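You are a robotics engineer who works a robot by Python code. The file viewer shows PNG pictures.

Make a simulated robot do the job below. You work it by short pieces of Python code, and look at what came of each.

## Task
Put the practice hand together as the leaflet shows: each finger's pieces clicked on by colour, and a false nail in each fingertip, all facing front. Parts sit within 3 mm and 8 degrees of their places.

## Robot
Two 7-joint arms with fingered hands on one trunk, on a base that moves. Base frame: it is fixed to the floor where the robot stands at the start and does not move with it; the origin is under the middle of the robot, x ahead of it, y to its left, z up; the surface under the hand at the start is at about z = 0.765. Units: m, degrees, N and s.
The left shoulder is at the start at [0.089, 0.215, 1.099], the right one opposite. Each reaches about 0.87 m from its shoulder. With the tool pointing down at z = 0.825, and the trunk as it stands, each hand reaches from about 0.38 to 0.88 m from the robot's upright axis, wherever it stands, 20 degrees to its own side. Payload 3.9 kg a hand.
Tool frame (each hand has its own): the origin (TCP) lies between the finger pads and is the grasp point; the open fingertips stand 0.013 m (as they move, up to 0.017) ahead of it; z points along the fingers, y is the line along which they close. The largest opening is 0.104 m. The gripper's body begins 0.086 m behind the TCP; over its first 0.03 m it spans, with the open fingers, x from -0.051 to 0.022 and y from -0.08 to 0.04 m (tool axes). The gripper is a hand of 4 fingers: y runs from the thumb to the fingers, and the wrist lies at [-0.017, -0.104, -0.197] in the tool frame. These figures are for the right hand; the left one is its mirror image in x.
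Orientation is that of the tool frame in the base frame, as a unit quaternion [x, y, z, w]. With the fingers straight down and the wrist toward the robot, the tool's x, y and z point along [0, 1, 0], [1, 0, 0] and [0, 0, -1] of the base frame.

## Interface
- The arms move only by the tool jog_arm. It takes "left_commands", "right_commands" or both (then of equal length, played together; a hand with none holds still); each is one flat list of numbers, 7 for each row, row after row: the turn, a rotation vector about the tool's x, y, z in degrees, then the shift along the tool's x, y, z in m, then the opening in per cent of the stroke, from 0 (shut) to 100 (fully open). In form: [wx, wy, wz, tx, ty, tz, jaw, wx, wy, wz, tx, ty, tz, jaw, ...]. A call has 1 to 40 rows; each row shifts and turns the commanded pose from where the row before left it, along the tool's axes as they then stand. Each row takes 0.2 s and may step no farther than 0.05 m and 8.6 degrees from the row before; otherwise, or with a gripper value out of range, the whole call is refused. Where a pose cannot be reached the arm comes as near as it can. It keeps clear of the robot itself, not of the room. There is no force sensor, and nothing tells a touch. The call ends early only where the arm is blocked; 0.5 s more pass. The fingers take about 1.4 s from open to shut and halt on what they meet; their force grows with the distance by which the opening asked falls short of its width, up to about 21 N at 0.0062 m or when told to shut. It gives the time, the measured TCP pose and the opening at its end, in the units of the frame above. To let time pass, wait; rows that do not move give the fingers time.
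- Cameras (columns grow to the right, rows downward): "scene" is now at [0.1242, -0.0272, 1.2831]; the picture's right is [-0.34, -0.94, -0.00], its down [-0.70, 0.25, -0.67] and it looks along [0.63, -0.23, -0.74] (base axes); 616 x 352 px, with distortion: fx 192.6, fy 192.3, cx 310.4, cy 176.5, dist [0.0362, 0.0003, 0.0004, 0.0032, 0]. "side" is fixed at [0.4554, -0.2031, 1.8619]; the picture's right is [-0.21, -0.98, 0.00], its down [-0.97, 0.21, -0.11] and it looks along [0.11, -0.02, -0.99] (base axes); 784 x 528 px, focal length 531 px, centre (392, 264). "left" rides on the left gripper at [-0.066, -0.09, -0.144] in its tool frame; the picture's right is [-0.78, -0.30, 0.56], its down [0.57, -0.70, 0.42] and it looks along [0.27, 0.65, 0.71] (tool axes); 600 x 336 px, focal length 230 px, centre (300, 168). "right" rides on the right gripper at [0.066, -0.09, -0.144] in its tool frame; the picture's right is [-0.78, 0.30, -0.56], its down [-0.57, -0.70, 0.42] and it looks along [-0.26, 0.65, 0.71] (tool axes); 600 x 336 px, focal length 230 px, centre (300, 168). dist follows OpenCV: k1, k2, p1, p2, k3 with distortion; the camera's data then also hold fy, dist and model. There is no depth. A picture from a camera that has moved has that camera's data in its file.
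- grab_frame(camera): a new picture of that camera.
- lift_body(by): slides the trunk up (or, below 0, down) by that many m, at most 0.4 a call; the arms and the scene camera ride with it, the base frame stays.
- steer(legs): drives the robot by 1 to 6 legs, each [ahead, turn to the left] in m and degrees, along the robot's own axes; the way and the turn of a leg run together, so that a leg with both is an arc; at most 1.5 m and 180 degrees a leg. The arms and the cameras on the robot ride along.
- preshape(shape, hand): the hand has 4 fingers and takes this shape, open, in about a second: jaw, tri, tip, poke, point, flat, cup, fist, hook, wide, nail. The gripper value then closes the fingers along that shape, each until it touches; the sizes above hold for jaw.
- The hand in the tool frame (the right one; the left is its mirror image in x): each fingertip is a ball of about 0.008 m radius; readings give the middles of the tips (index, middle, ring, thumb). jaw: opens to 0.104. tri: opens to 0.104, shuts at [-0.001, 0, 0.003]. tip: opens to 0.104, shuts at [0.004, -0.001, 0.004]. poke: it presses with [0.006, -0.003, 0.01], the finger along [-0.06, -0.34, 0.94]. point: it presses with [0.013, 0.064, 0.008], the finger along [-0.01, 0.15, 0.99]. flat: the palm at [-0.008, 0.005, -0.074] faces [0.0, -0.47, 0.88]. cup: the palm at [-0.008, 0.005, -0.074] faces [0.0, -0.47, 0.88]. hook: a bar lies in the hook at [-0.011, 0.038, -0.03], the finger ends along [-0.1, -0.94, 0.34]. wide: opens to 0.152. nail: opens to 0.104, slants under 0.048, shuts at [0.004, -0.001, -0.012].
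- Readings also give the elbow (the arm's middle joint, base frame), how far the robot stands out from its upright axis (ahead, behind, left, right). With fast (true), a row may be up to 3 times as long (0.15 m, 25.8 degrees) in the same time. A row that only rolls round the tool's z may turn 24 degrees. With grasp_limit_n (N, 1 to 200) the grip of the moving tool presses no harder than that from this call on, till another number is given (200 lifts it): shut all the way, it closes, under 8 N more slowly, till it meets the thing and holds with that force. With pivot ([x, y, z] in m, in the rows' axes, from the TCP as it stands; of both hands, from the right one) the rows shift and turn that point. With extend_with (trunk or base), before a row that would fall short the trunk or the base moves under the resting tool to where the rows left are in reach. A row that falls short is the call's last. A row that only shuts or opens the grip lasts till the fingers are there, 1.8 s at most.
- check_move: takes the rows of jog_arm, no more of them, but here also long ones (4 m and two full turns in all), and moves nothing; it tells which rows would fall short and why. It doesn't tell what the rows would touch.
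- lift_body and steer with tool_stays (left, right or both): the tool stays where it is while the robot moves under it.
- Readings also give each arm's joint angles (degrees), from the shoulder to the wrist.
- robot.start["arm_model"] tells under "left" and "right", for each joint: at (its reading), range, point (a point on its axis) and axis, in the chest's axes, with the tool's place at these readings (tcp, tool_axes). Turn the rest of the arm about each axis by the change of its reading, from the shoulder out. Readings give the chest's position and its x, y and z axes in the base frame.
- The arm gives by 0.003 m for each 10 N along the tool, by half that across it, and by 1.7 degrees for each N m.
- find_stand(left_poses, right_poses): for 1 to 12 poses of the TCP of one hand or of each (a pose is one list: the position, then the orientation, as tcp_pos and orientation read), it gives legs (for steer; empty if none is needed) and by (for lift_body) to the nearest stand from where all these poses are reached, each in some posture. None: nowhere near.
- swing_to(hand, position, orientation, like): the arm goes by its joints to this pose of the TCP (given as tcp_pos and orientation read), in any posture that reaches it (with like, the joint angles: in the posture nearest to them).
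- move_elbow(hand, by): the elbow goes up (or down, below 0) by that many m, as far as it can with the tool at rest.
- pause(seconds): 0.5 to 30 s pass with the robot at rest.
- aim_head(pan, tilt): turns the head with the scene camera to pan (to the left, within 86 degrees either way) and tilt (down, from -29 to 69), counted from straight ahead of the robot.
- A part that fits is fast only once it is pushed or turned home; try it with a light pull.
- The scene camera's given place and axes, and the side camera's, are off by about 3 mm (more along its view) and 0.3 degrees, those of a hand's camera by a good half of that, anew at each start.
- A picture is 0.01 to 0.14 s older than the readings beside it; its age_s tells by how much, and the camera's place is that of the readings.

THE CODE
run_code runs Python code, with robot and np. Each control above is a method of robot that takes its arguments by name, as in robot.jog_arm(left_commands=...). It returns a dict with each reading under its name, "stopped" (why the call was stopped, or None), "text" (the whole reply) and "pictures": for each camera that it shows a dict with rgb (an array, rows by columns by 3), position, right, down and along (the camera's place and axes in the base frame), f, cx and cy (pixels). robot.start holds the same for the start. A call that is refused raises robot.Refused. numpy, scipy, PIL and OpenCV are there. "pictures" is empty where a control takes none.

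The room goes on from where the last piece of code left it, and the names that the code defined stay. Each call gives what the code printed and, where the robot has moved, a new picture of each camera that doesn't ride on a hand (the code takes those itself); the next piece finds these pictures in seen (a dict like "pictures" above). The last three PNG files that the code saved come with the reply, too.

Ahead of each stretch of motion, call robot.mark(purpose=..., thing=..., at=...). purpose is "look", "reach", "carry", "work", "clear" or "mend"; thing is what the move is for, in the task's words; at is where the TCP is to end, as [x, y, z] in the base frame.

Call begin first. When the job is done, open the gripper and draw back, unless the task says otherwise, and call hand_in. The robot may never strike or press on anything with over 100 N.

Request:
begin()

```text
The code runs in /workdir/runs/start0.
clock: 0.0
left_tcp_pos: [0.6057, -0.0303, 1.1572]
left_orientation: [0.707, 0.707, 0.0, 0.0]
left_width: 0.1039
left_shape: jaw
left_fingertips: [[-0.0116, 0.0595, 0.0032], [0.0113, 0.0601, 0.0039], [0.0349, 0.0599, 0.0], [-0.0002, -0.0592, 0.0008]]
left_joint angles: [110.7, 39.9, -63.6, 65.6, -102.2, 91.8, -131.2]
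left_elbow: [0.346, 0.2654, 1.2288]
right_tcp_pos: [0.4253, -0.4237, 1.1059]
right_orientation: [0.707, 0.707, 0.0, 0.0]
right_width: 0.1036
right_shape: jaw
right_fingertips: [[0.0121, 0.0596, 0.0028], [-0.0116, 0.0606, 0.0041], [-0.0349, 0.0593, -0.0003], [-0.0003, -0.06, 0.0015]]
right_joint angles: [10.8, 73.8, 40.3, 124.4, 83.2, -109.2, 26.6]
right_elbow: [0.123, -0.5045, 1.0174]
trunk travel left (down, up): [-0.525, 0.415]
robot x, y, heading: [0.0011, 0.0006, -0.1]
stands out: [0.683, 0.235, 0.339, 0.577]
chest position: [-0.0004, -0.0004, 1.0733]
chest axes: [[1.0, 0.0, -0.0002], [0.0, 1.0, 0.0001], [0.0002, -0.0001, 1.0]]
head pan, tilt: [-20.0, 48.0]
at 0 s; pictures: scene, side
```

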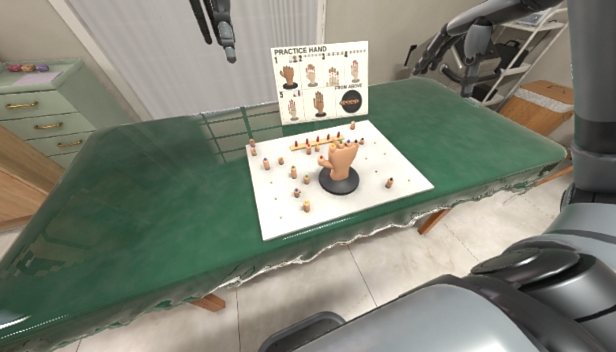

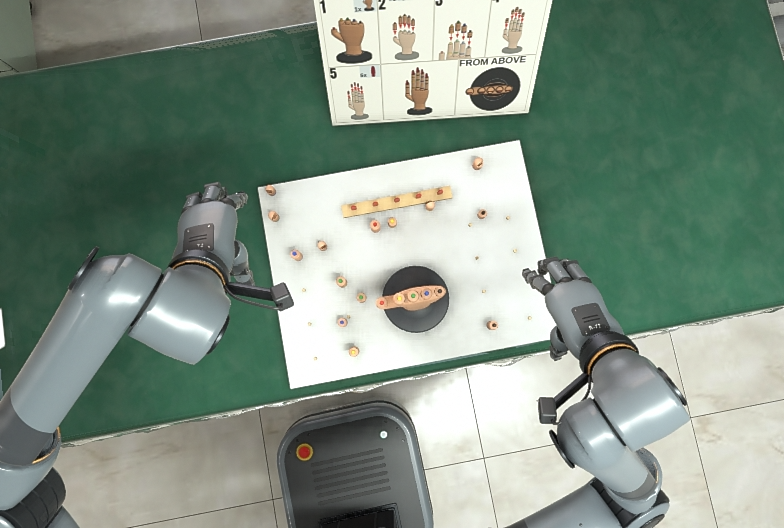

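```python
from PIL import Image
import cv2, os
print(os.getcwd())
print(robot.start.keys())
for k,v in robot.start['pictures'].items():
    print(k, {a:(b if a!='rgb' else b.shape) for a,b in v.items()})
def crop(p, box, s, name, interp=cv2.INTER_CUBIC):
    im = p['rgb'] if isinstance(p,dict) else p
    x0,y0,x1,y1=box
    c=cv2.resize(np.ascontiguousarray(im[y0:y1,x0:x1]),None,fx=s,fy=s,interpolation=interp)
    Image.fromarray(c).save(name)
P=robot.start['pictures']
crop(P['side'],(245,125,565,400),4,'a.png')
crop(P['side'],(305,0,565,135),5,'b.png')
crop(P['scene'],(240,30,440,245),5,'c.png')
print(robot.start['arm_model'])
```

```text
/workdir/runs/start0
dict_keys(['stopped', 'text', 'clock', 'left_tcp_pos', 'left_orientation', 'left_width', 'left_shape', 'left_fingertips', 'left_joint angles', 'left_elbow', 'right_tcp_pos', 'right_orientation', 'right_width', 'right_shape', 'right_fingertips', 'right_joint angles', 'right_elbow', 'trunk travel left (down, up)', 'robot x, y, heading', 'stands out', 'chest position', 'chest axes', 'head pan, tilt', 'pictures', 'arm_model'])
scene {'position': array([ 0.1242, -0.0272,  1.2831]), 'right': array([-3.426e-01, -9.395e-01, -1.000e-04]), 'down': array([-0.6983,  0.2547, -0.6689]), 'along': array([ 0.6284, -0.2291, -0.7433]), 'f': 192.6, 'cx': 310.4, 'cy': 176.5, 'fy': 192.3, 'dist': array([0.0362, 0.0003, 0.0004, 0.0032, 0.    ]), 'model': 'radial', 'age_s': 0.035, 'rgb': (352, 616, 3)}
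right {'position': array([ 0.336 , -0.3578,  1.2479]), 'right': array([ 0.2978, -0.7753,  0.557 ]), 'down': array([-0.7004, -0.5739, -0.4244]), 'along': array([ 0.6487, -0.2637, -0.7139]), 'f': 229.6, 'cx': 300.0, 'cy': 168.0, 'age_s': 0.04, 'rgb': (336, 600, 3)}
left {'position': array([ 0.5148, -0.0961,  1.3009]), 'right': array([-0.2952, -0.777 , -0.5559]), 'down': array([-0.703 ,  0.5707, -0.4244]), 'along': array([ 0.6471,  0.2656, -0.7147]), 'f': 229.6, 'cx': 300.0, 'cy': 168.0, 'age_s': 0.026, 'rgb': (336, 600, 3)}
side {'position': array([ 0.4554, -0.2031,  1.8619]), 'right': array([-0.2103, -0.9776,  0.    ]), 'down': array([-0.9716,  0.209 , -0.1112]), 'along': array([ 0.1087, -0.0234, -0.9938]), 'f': 531.4, 'cx': 392.0, 'cy': 264.0, 'age_s': 0.113, 'rgb': (528, 784, 3)}
{'left': {'at': [110.73, 39.87, -63.61, 65.6, -102.19, 91.79, -131.24], 'range': [[-66.0, 170.0], [-23.0, 147.0], [-147.0, 147.0], [2.0, 144.0], [-164.0, 164.0], [-115.0, 115.0], [-172.0, 172.0]], 'point': [[0.0698, 0.1537, 0.0001], [0.089, 0.215, 0.0266], [0.1639, 0.2386, 0.0636], [0.3435, 0.2654, 0.1579], [0.4202, 0.2024, 0.2121], [0.5008, -0.0123, 0.282], [0.5339, -0.0123, 0.2381]], 'axis': [[0.0001, -0.9554, -0.2954], [-0.3542, -0.2763, 0.8934], [-0.8628, -0.2719, -0.4261], [0.4776, -0.1623, -0.8635], [-0.5073, 0.7515, -0.4218], [0.6004, 0.6593, 0.4526], [-0.6021, 0.0002, 0.7984]], 'slides': [False, False, False, False, False, False, False], 'tcp': [0.6053, -0.0292, 0.0855], 'tool_axes': [[0.0, 1.0, -0.0003], [1.0, 0.0, 0.0004], [0.0004, -0.0003, -1.0]]}, 'right': {'at': [10.82, 73.76, 40.29, 124.37, 83.17, -109.19, 26.63], 'range': [[-66.0, 170.0], [-23.0, 147.0], [-147.0, 147.0], [2.0, 144.0], [-164.0, 164.0], [-115.0, 115.0], [-172.0, 172.0]], 'point': [[0.0698, -0.1534, 0.0001], [0.0737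, -0.2228, 0.0005], [0.0827, -0.3058, -0.023], [0.1229, -0.5038, -0.0554], [0.1883, -0.4835, 0.0346], [0.3207, -0.4403, 0.2298], [0.3538, -0.4403, 0.1859]], 'axis': [[-0.0001, -0.9553, 0.2957], [-0.9822, -0.0555, -0.1795], [0.1035, -0.9572, -0.2701], [-0.7548, -0.2524, 0.6055], [0.4763, 0.4237, 0.7704], [0.3581, -0.8937, 0.2702], [0.6019, -0.0002, -0.7986]], 'slides': [False, False, False, False, False, False, False], 'tcp': [0.4252, -0.4236, 0.0333], 'tool_axes': [[-0.0002, 1.0, -0.0004], [1.0, 0.0002, 0.0001], [0.0001, -0.0004, -1.0]]}}
at 0 s; pictures: a.png, b.png, c.png
```

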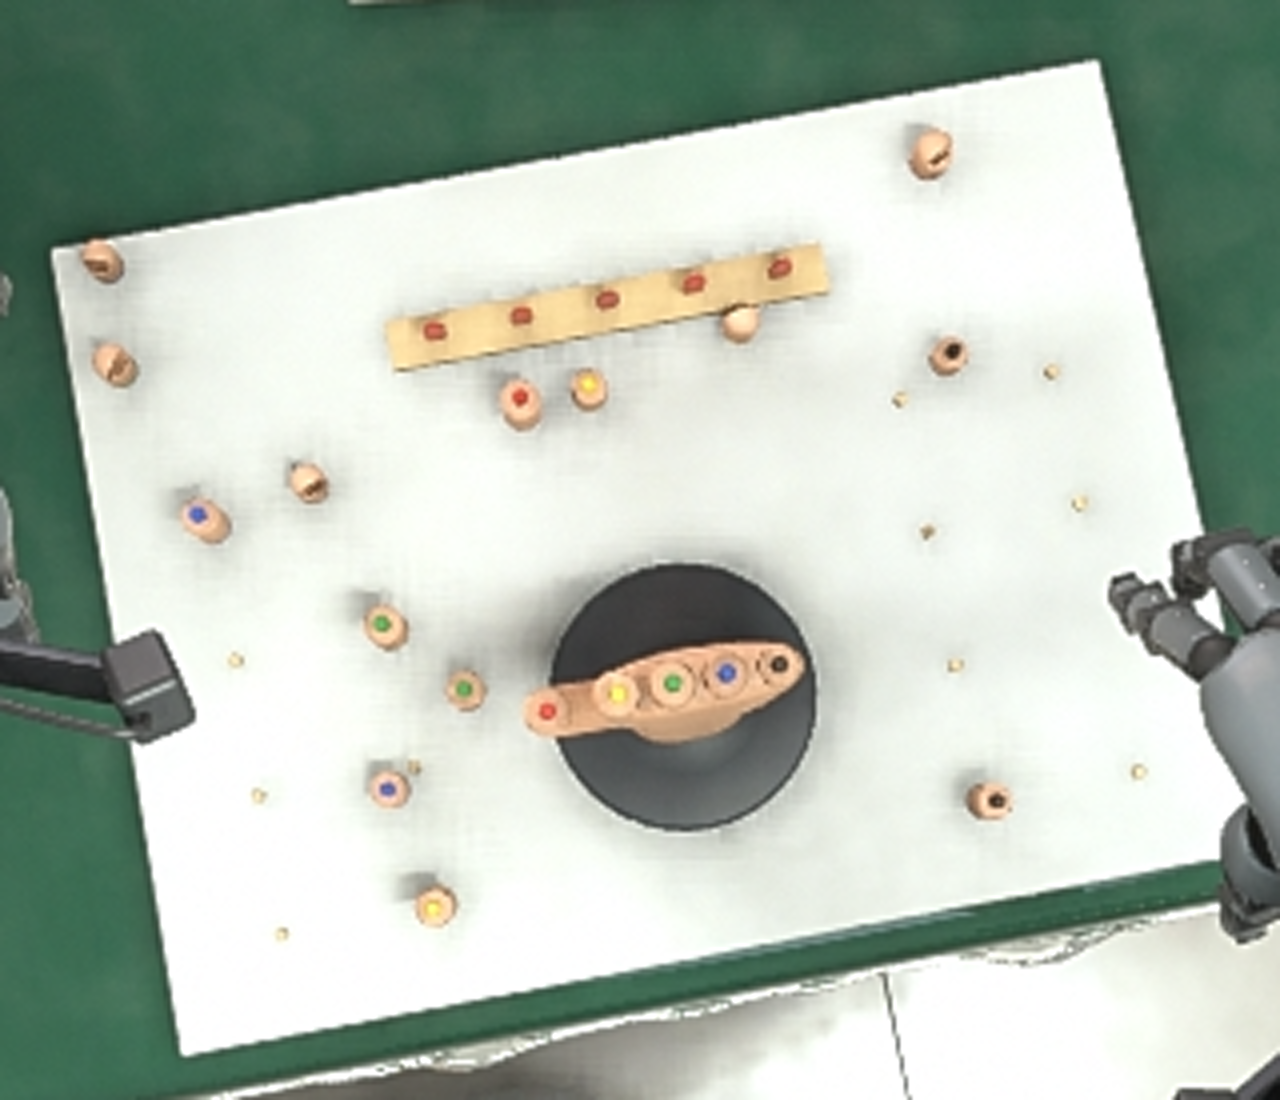

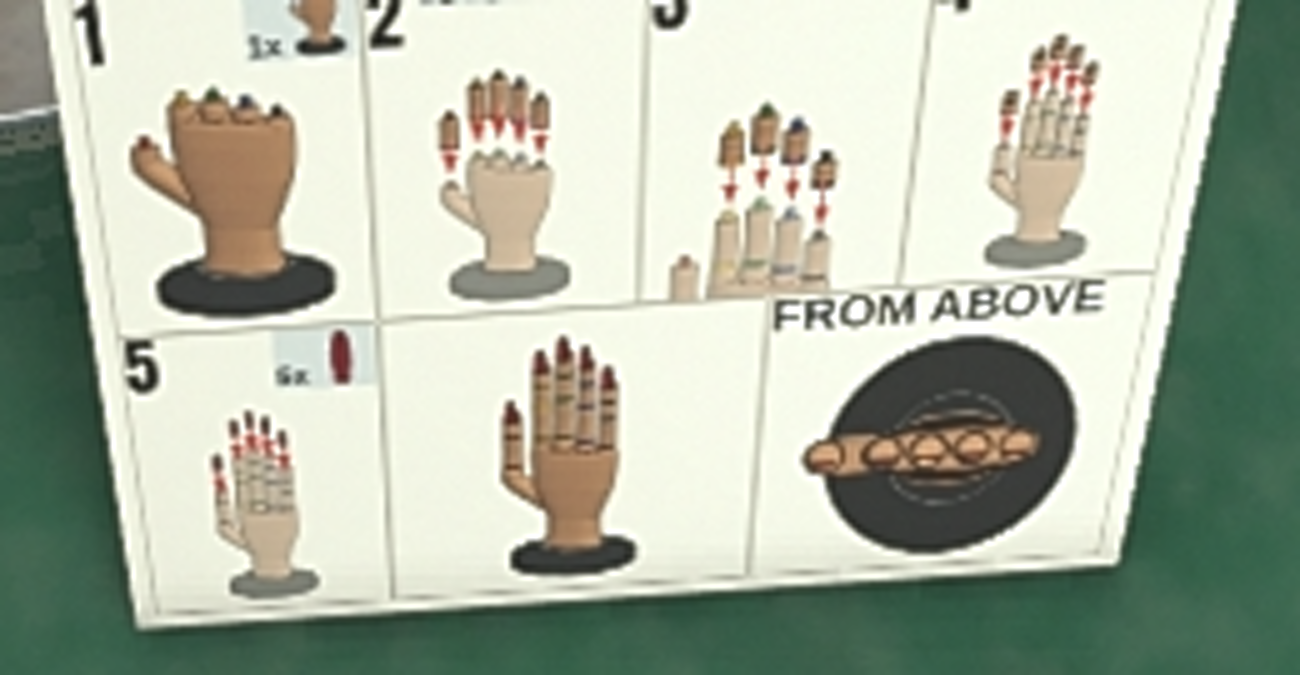

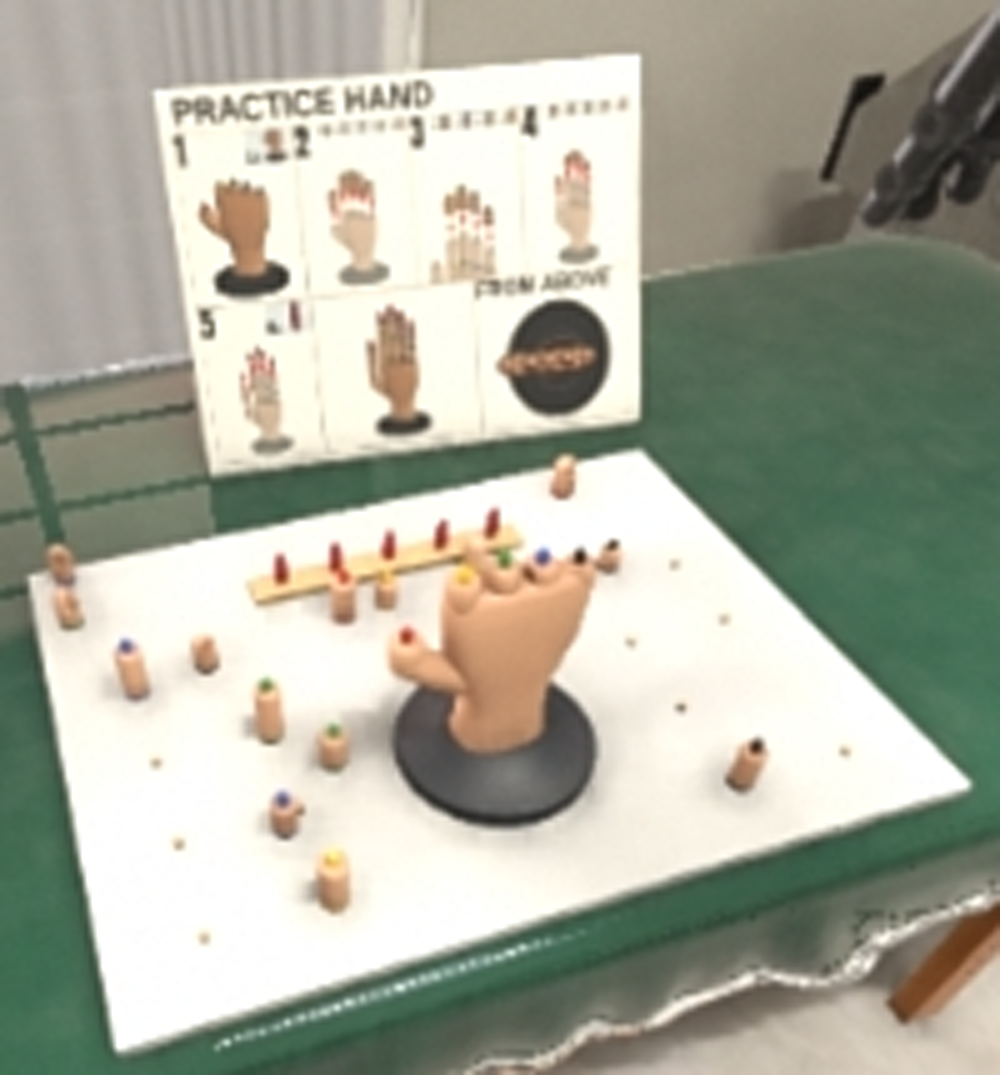

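```python
crop(P['left'],(0,0,600,336),2,'a.png')
crop(P['right'],(0,0,600,336),2,'b.png')
r=robot.grab_frame(camera='side')
print(r.keys()); print(r['text'])
```

```text
dict_keys(['stopped', 'text', 'taken', 'pictures'])
taken
at 0 s; pictures: a.png, b.png
```

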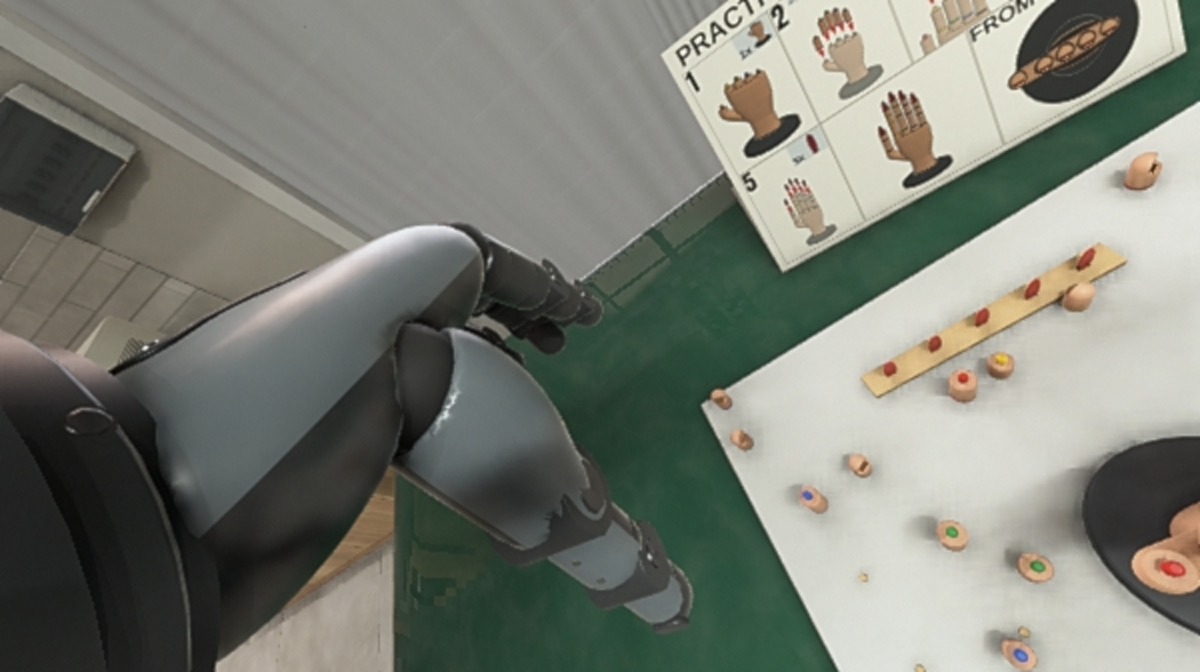

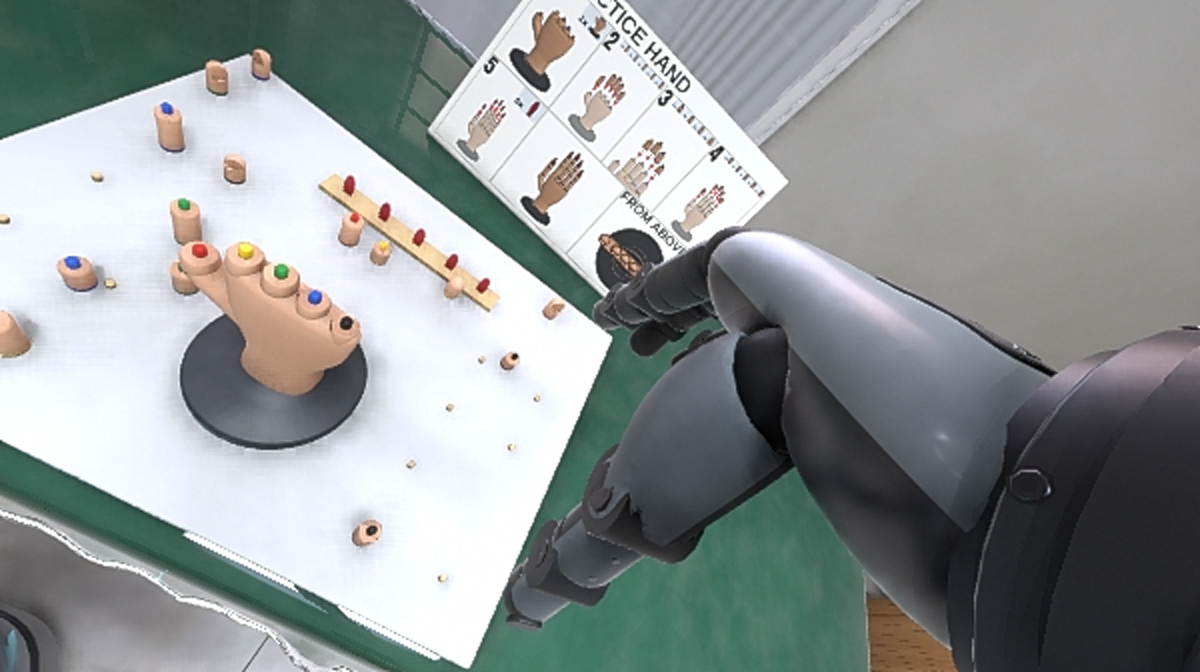

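```python
L=cv2.INTER_LANCZOS4
crop(P['left'],(325,0,600,140),5,'a.png',L)
crop(P['right'],(205,0,400,150),7,'b.png',L)
crop(P['right'],(0,15,290,305),4,'c.png',L)
```

```text
at 0 s; pictures: a.png, b.png, c.png
```

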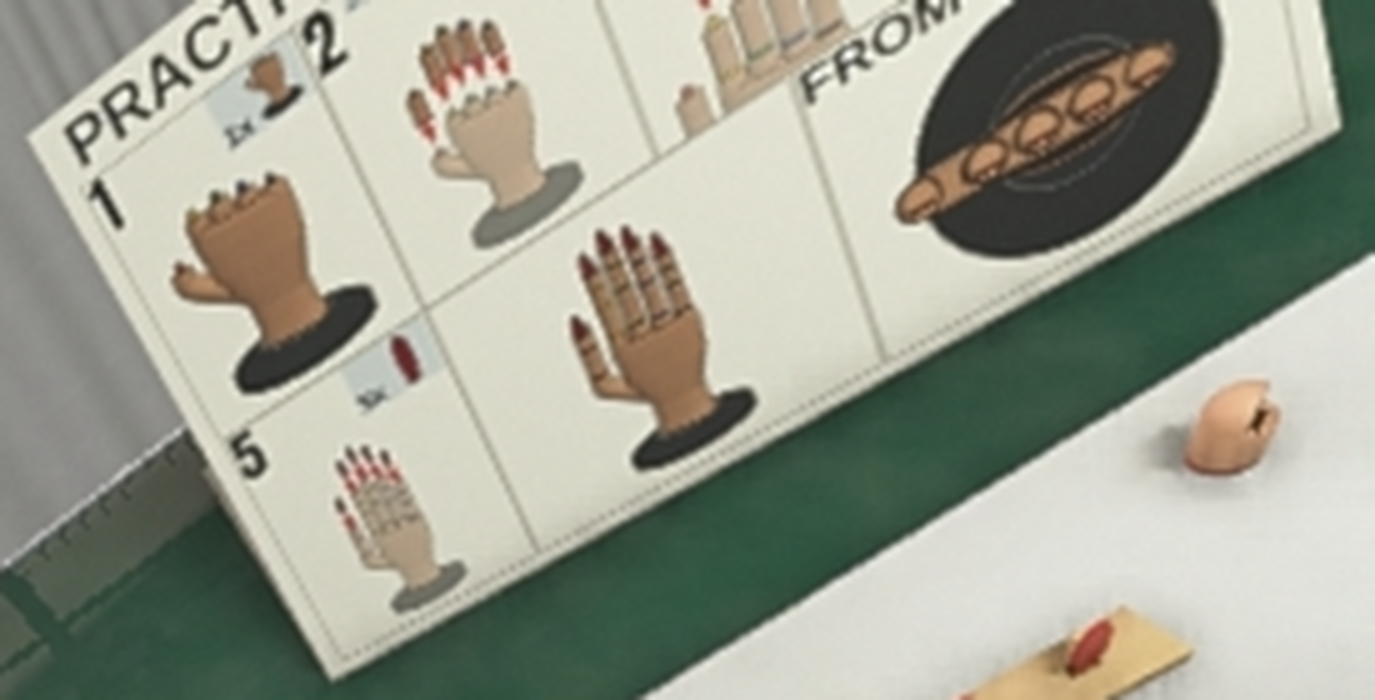

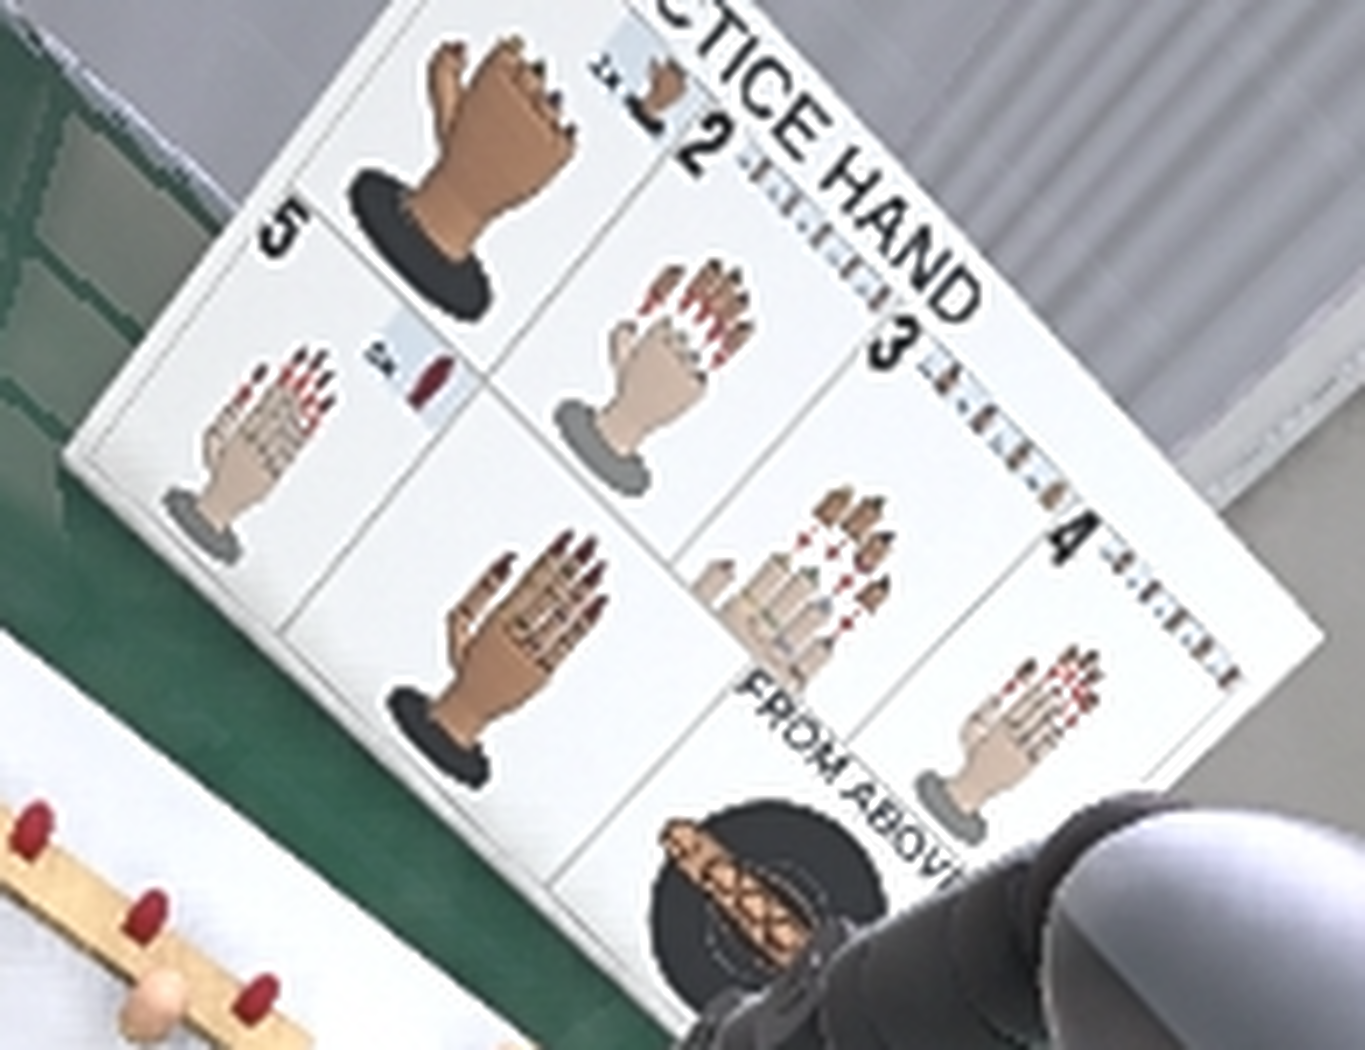

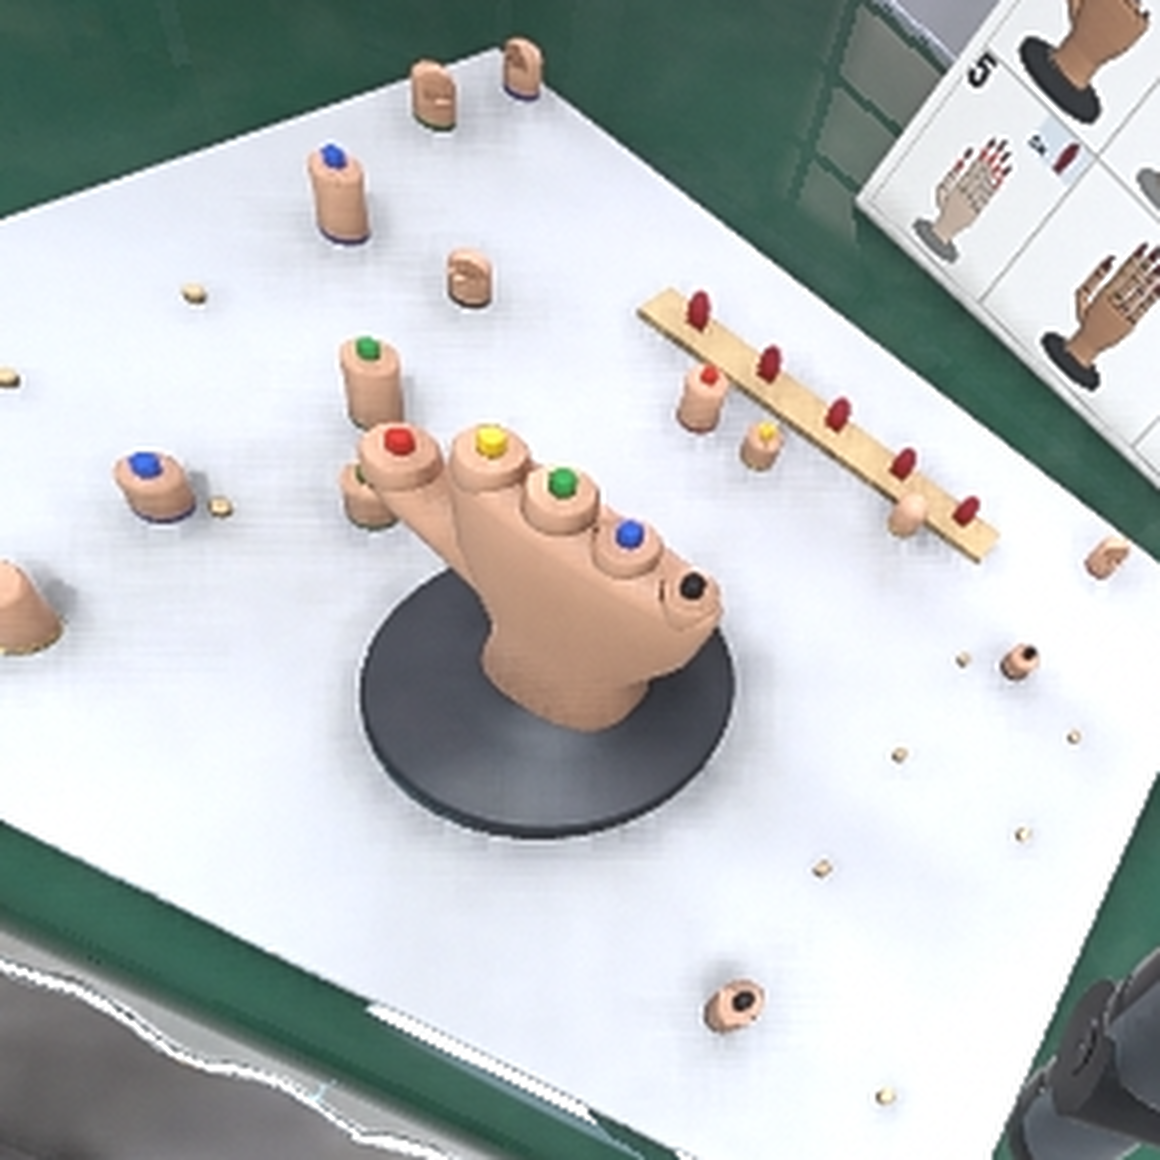

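```python
crop(P['left'],(340,160,600,336),5,'a.png',L)
crop(P['right'],(0,15,145,160),8,'b.png',L)
crop(P['side'],(255,170,405,300),9,'c.png',L)
```

```text
at 0 s; pictures: a.png, b.png, c.png
```

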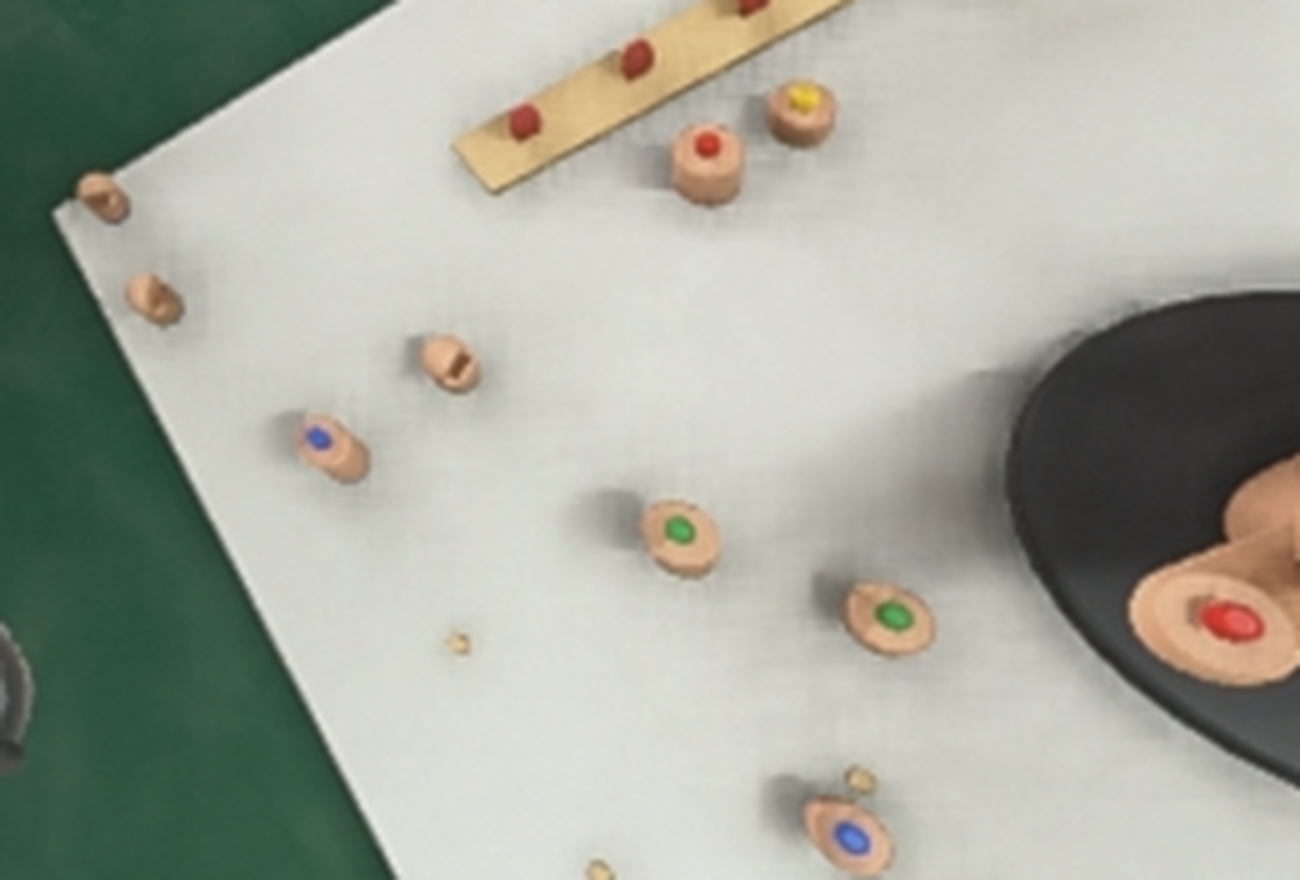

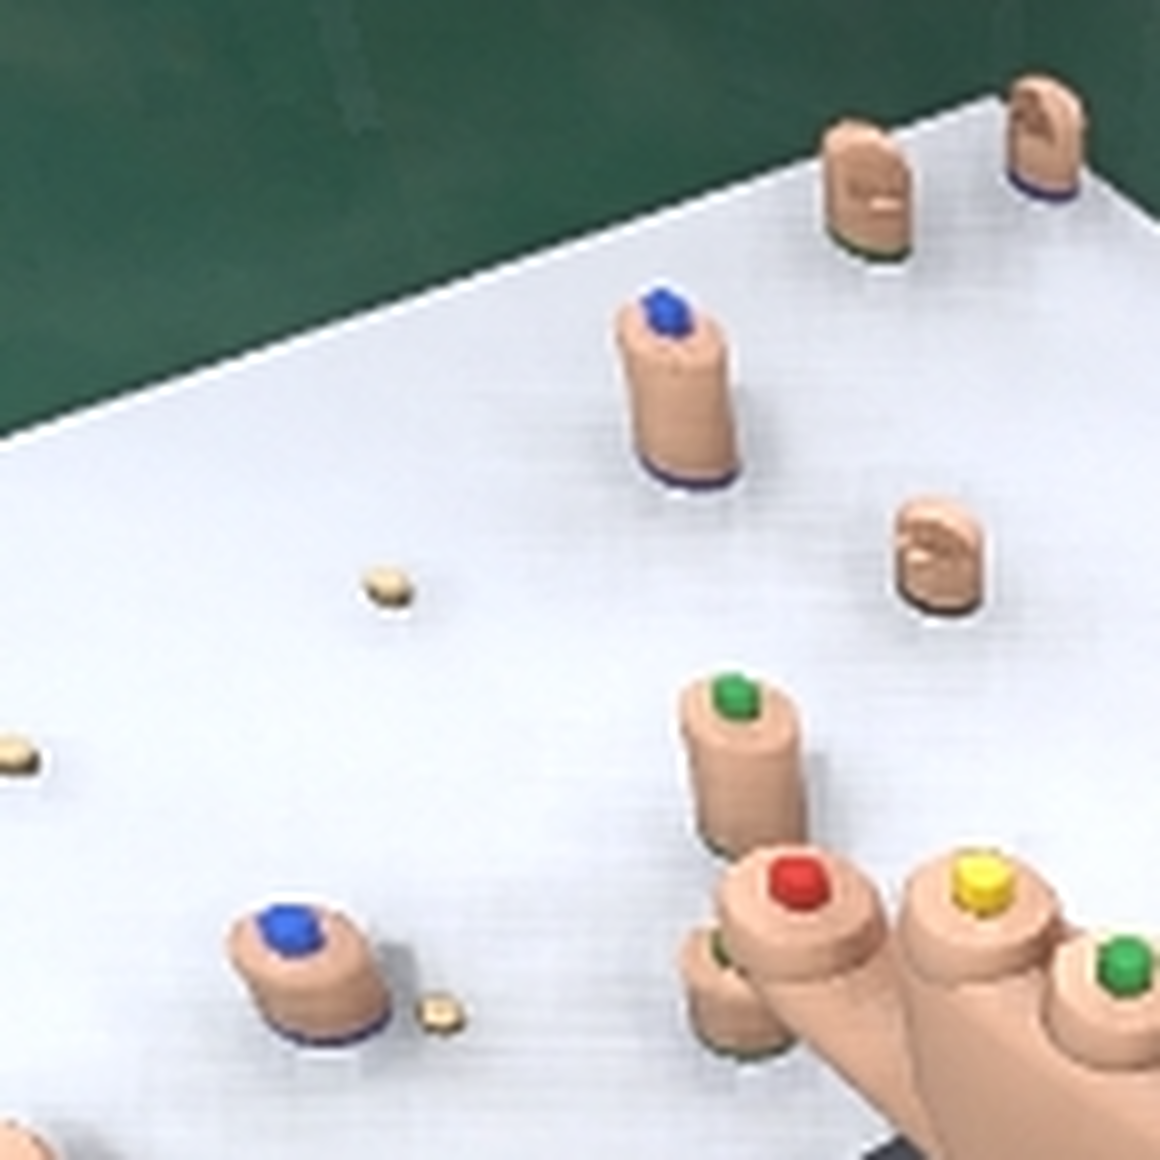

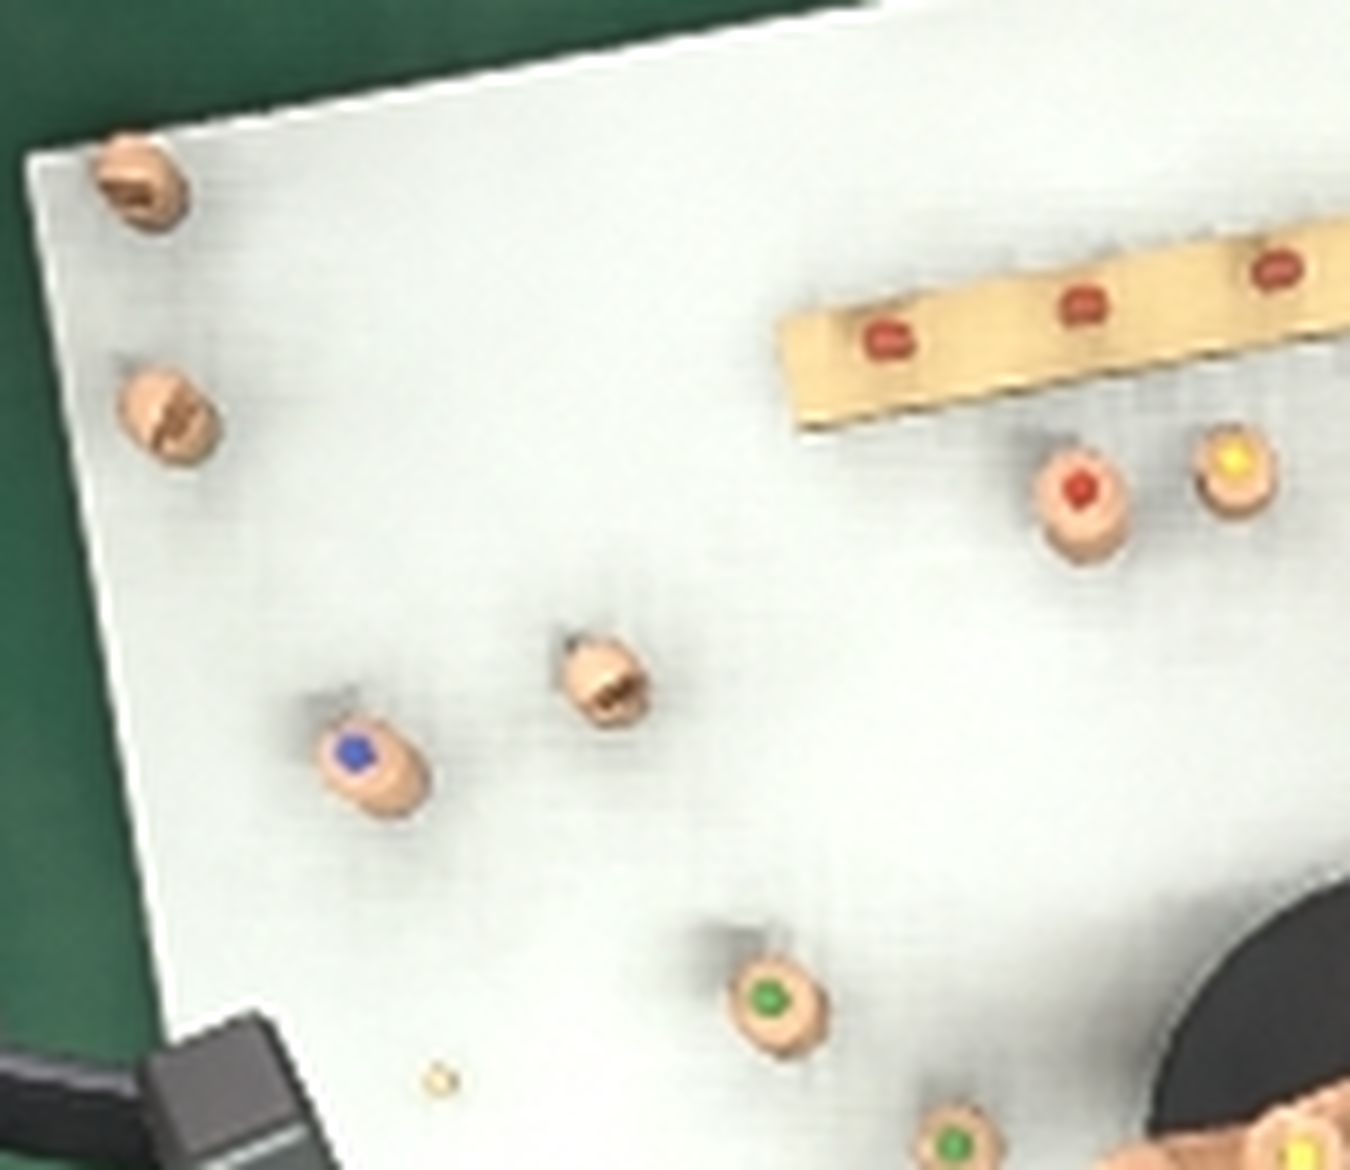

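```python
from scipy.spatial.transform import Rotation as Rot
from scipy.optimize import least_squares
np.set_printoptions(precision=4,suppress=True,linewidth=160)
def camR(p):
    R=np.array([p['right'],p['down'],p['along']],float)
    U,_,Vt=np.linalg.svd(R); return U@Vt
def proj(p,X):
    X=np.atleast_2d(X); c=(X-p['position'])@camR(p).T
    x=c[:,0]/c[:,2]; y=c[:,1]/c[:,2]
    if 'dist' in p:
        k1,k2,p1,p2,k3=p['dist']; r2=x*x+y*y; g=1+k1*r2+k2*r2**2+k3*r2**3
        x,y=x*g+2*p1*x*y+p2*(r2+2*x*x), y*g+p1*(r2+2*y*y)+2*p2*x*y
    return np.stack([p['f']*x+p['cx'],p.get('fy',p['f'])*y+p['cy']],1)
def ray(p,uv):
    x=(uv[0]-p['cx'])/p['f']; y=(uv[1]-p['cy'])/p.get('fy',p['f'])
    if 'dist' in p:
        K=np.eye(3); x,y=cv2.undistortPoints(np.array([[[x,y]]],float),K,np.array(p['dist'],float))[0,0]
    d=camR(p).T@np.array([x,y,1.]); return d/np.linalg.norm(d)
def onz(p,uv,z):
    d=ray(p,uv); return p['position']+d*(z-p['position'][2])/d[2]
def tri(obs):
    A=np.zeros((3,3)); b=np.zeros(3)
    for p,uv in obs:
        d=ray(p,uv); M=np.eye(3)-np.outer(d,d); A+=M; b+=M@p['position']
    X=np.linalg.solve(A,b)
    s=least_squares(lambda X:np.concatenate([proj(p,X)[0]-uv for p,uv in obs]),X)
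    return s.x,s.fun
def blob(p,uv,col,rad=5):
    im=p['rgb'].astype(float); u,v=int(uv[0]),int(uv[1])
    x0,y0=max(u-rad,0),max(v-rad,0)
    w=im[y0:v+rad+1,x0:u+rad+1]; R,G,B=w[...,0],w[...,1],w[...,2]
    s={'r':(R-G)-0.35*R,'y':(G-B)-0.22*G,'g':G-R+10,'b':B-R+5,'k':130-np.maximum(R,np.maximum(G,B)),'n':(R-G)-0.3*R}[col]
    s=np.clip(s,0,None); s=np.clip(s/s.max()-0.25,0,0.5)
    yy,xx=np.mgrid[:s.shape[0],:s.shape[1]]
    return np.array([x0+(xx*s).sum()/s.sum()+.5,y0+(yy*s).sum()/s.sum()+.5])
S=lambda X,Y:(245+X/4,125+Y/4)
C=lambda X,Y:(240+X/5,30+Y/5)
Lf=lambda X,Y:(X/2,Y/2)
Rr=lambda X,Y:(X/4,15+Y/4)
pts={
'H_r':('r',dict(side=S(547,711),scene=C(406,636),left=Lf(1173,569),right=Rr(399,441))),
'H_y':('y',dict(side=S(618,694),scene=C(465,576),right=Rr(490,440))),
'H_g':('g',dict(side=S(673,683),scene=C(504,558),right=Rr(562,483))),
'H_b':('b',dict(side=S(727,674),scene=C(543,557),right=Rr(629,533))),
'H_k':('k',dict(side=S(779,664),scene=C(580,557),right=Rr(692,586))),
'r1':('r',dict(side=S(520,397),scene=C(342,578),left=Lf(963,378),right=Rr(709,375))),
'y2':('y',dict(side=S(589,385),scene=C(386,577),left=Lf(1001,359),right=Rr(767,431))),
'b1':('b',dict(side=S(198,514),scene=C(126,648),left=Lf(807,495),right=Rr(333,156))),
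'g1':('g',dict(side=S(382,623),scene=C(266,686),left=Lf(952,532),right=Rr(368,348))),
'g2':('g',dict(side=S(464,689),scene=C(333,732),left=Lf(1038,566))),
'b2':('b',dict(side=S(387,789),scene=C(283,799),left=Lf(1021,655),right=Rr(146,464))),
'y1':('y',dict(side=S(433,908),scene=C(333,859))),
'k1':('k',dict(side=S(997,800),scene=C(757,746),right=Rr(743,1000))),
'k2':('k',dict(side=S(953,351),scene=C(612,547),right=Rr(1029,653))),
'n0':('n',dict(side=S(435,331),scene=C(281,568),left=Lf(890,369),right=Rr(698,309))),
'n1':('n',dict(side=S(521,315),scene=C(336,556),left=Lf(935,343),right=Rr(769,362))),
'n2':('n',dict(side=S(608,299),scene=C(389,545),left=Lf(982,317),right=Rr(839,413))),
'n3':('n',dict(side=S(694,283),scene=C(441,534),left=Lf(1033,288),right=Rr(904,463))),
'n4':('n',dict(side=S(780,267),scene=C(492,522),left=Lf(1086,258),right=Rr(966,510))),
}
OB={}
for n,(c,d) in pts.items():
    OB[n]={k:blob(P[k],uv,c,3 if k=='scene' else 5) for k,uv in d.items()}
    X,res=tri([(P[k],uv) for k,uv in OB[n].items()])
    print(n,X,res.round(1))
for n,uv in dict(tb=S(100,262),tg=S(114,366),tk=S(309,483),ty=S(741,322),tr=S(931,154)).items():
    print(n,onz(P['side'],uv,0.785))
for uv in [S(52,249),S(1099,60),S(182,1056)]: print(onz(P['side'],uv,0.767))
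```

```text
H_r [ 0.4961 -0.197   0.9044] [ 2.  -0.9  0.3  1.9 -0.1 -0.1 -0.7 -1.1]
H_y [ 0.4952 -0.2291  0.9407] [ 2.3 -0.8 -0.2  2.4 -0.6 -1.4]
H_g [ 0.4945 -0.2529  0.9464] [ 2.2 -0.7  0.1  2.4 -0.6 -1.5]
H_b [ 0.4934 -0.2766  0.9437] [ 2.3 -0.5  0.1  2.5 -0.6 -1.7]
H_k [ 0.4918 -0.3013  0.9376] [ 1.  -0.2  0.6  1.6 -0.2 -1.2]
r1 [ 0.6541 -0.2145  0.8243] [ 1.4 -0.8  1.2  2.8 -0.   0.1 -0.5 -2.1]
y2 [ 0.6555 -0.2499  0.811 ] [ 1.6 -0.7  0.5  2.4  0.1  0.4 -0.3 -2. ]
b1 [ 0.6301 -0.0478  0.8277] [ 1.5 -0.9  0.5  2.2 -0.3 -0.2 -0.5 -1.1]
g1 [ 0.5576 -0.1266  0.8331] [ 2.  -0.9  0.1  2.6 -0.1 -0.2 -0.6 -1.5]
g2 [ 0.5183 -0.1564  0.8301] [ 0.6 -0.7 -0.4 -0.2 -0.1  0.6]
b2 [ 0.479  -0.112   0.8126] [ 2.2 -1.   0.3  2.1 -0.2 -0.3 -0.8 -1.1]
y1 [ 0.4174 -0.1203  0.8343] [ 0.5  0.1 -0.8 -0.1]
k1 [ 0.4102 -0.3991  0.8265] [ 1.9 -0.2  0.1  0.8 -1.  -1.2]
k2 [ 0.6329 -0.4318  0.8103] [ 1.1  0.1  0.2  1.4 -0.4 -1.5]
n0 [ 0.7011 -0.1791  0.8022] [ 1.4 -0.7  0.3  1.6 -0.2  0.4 -0.4 -1.3]
n1 [ 0.6997 -0.224   0.8019] [ 1.4 -0.7  0.   0.9 -0.1  0.7 -0.3 -1.1]
n2 [ 0.6979 -0.2684  0.8043] [ 1.4 -0.7  0.   1.3  0.1  0.7 -0.3 -1.5]
n3 [ 0.6966 -0.3131  0.8049] [ 1.3 -0.6  0.2  1.4  0.1  0.7 -0.1 -1.6]
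n4 [ 0.6951 -0.3575  0.8058] [ 1.3 -0.6  0.1  1.3  0.2  0.9  0.  -1.8]
tb [ 0.7761 -0.0136  0.785 ]
tg [ 0.7208 -0.0105  0.785 ]
tk [ 0.64   -0.0968  0.785 ]
ty [ 0.6754 -0.3312  0.785 ]
tr [ 0.7416 -0.4474  0.785 ]
[0.7937 0.013  0.767 ]
[ 0.7777 -0.5506  0.767 ]
[0.3699 0.025  0.767 ]
at 0 s; pictures: none, as the robot has not moved
```

```python
def tile(items,name,s=14,r=12,ncol=5):
    ims=[]
    for p,uv in items:
        im=np.pad(p['rgb'],((60,60),(60,60),(0,0)))
        u,v=int(round(uv[0]))+60,int(round(uv[1]))+60
        if not(r<=u<im.shape[1]-r and r<=v<im.shape[0]-r): c=np.zeros((2*r,2*r,3),np.uint8)
        else: c=im[v-r:v+r,u-r:u+r]
        ims.append(cv2.resize(np.ascontiguousarray(c),None,fx=s,fy=s,interpolation=cv2.INTER_LANCZOS4))
    while len(ims)%ncol: ims.append(np.zeros_like(ims[0]))
    Image.fromarray(np.vstack([np.hstack(ims[i:i+ncol]) for i in range(0,len(ims),ncol)])).save(name)
T0={n:onz(P['side'],uv,0.79)+[0,0.003,0] for n,uv in dict(tb=S(100,262),tg=S(114,366),tk=S(309,483),ty=S(741,322),tr=S(931,154)).items()}
tile([(P[c],proj(P[c],X)[0]) for c in ['side','left','right','scene'] for X in T0.values()],'a.png',s=11,r=13)
# frame-to-frame noise
fr=[robot.grab_frame(camera='side')['pictures']['side']['rgb'].astype(float) for i in range(4)]
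print([np.std(fr[i]-fr[0]) for i in range(4)], np.std(fr[0]-P['side']['rgb']))
```

```text
[np.float64(0.0), np.float64(1.1238999084444226), np.float64(1.1231964850729783), np.float64(1.1240410226473037)] 1.1249314287950385
at 0 s; pictures: a.png
```

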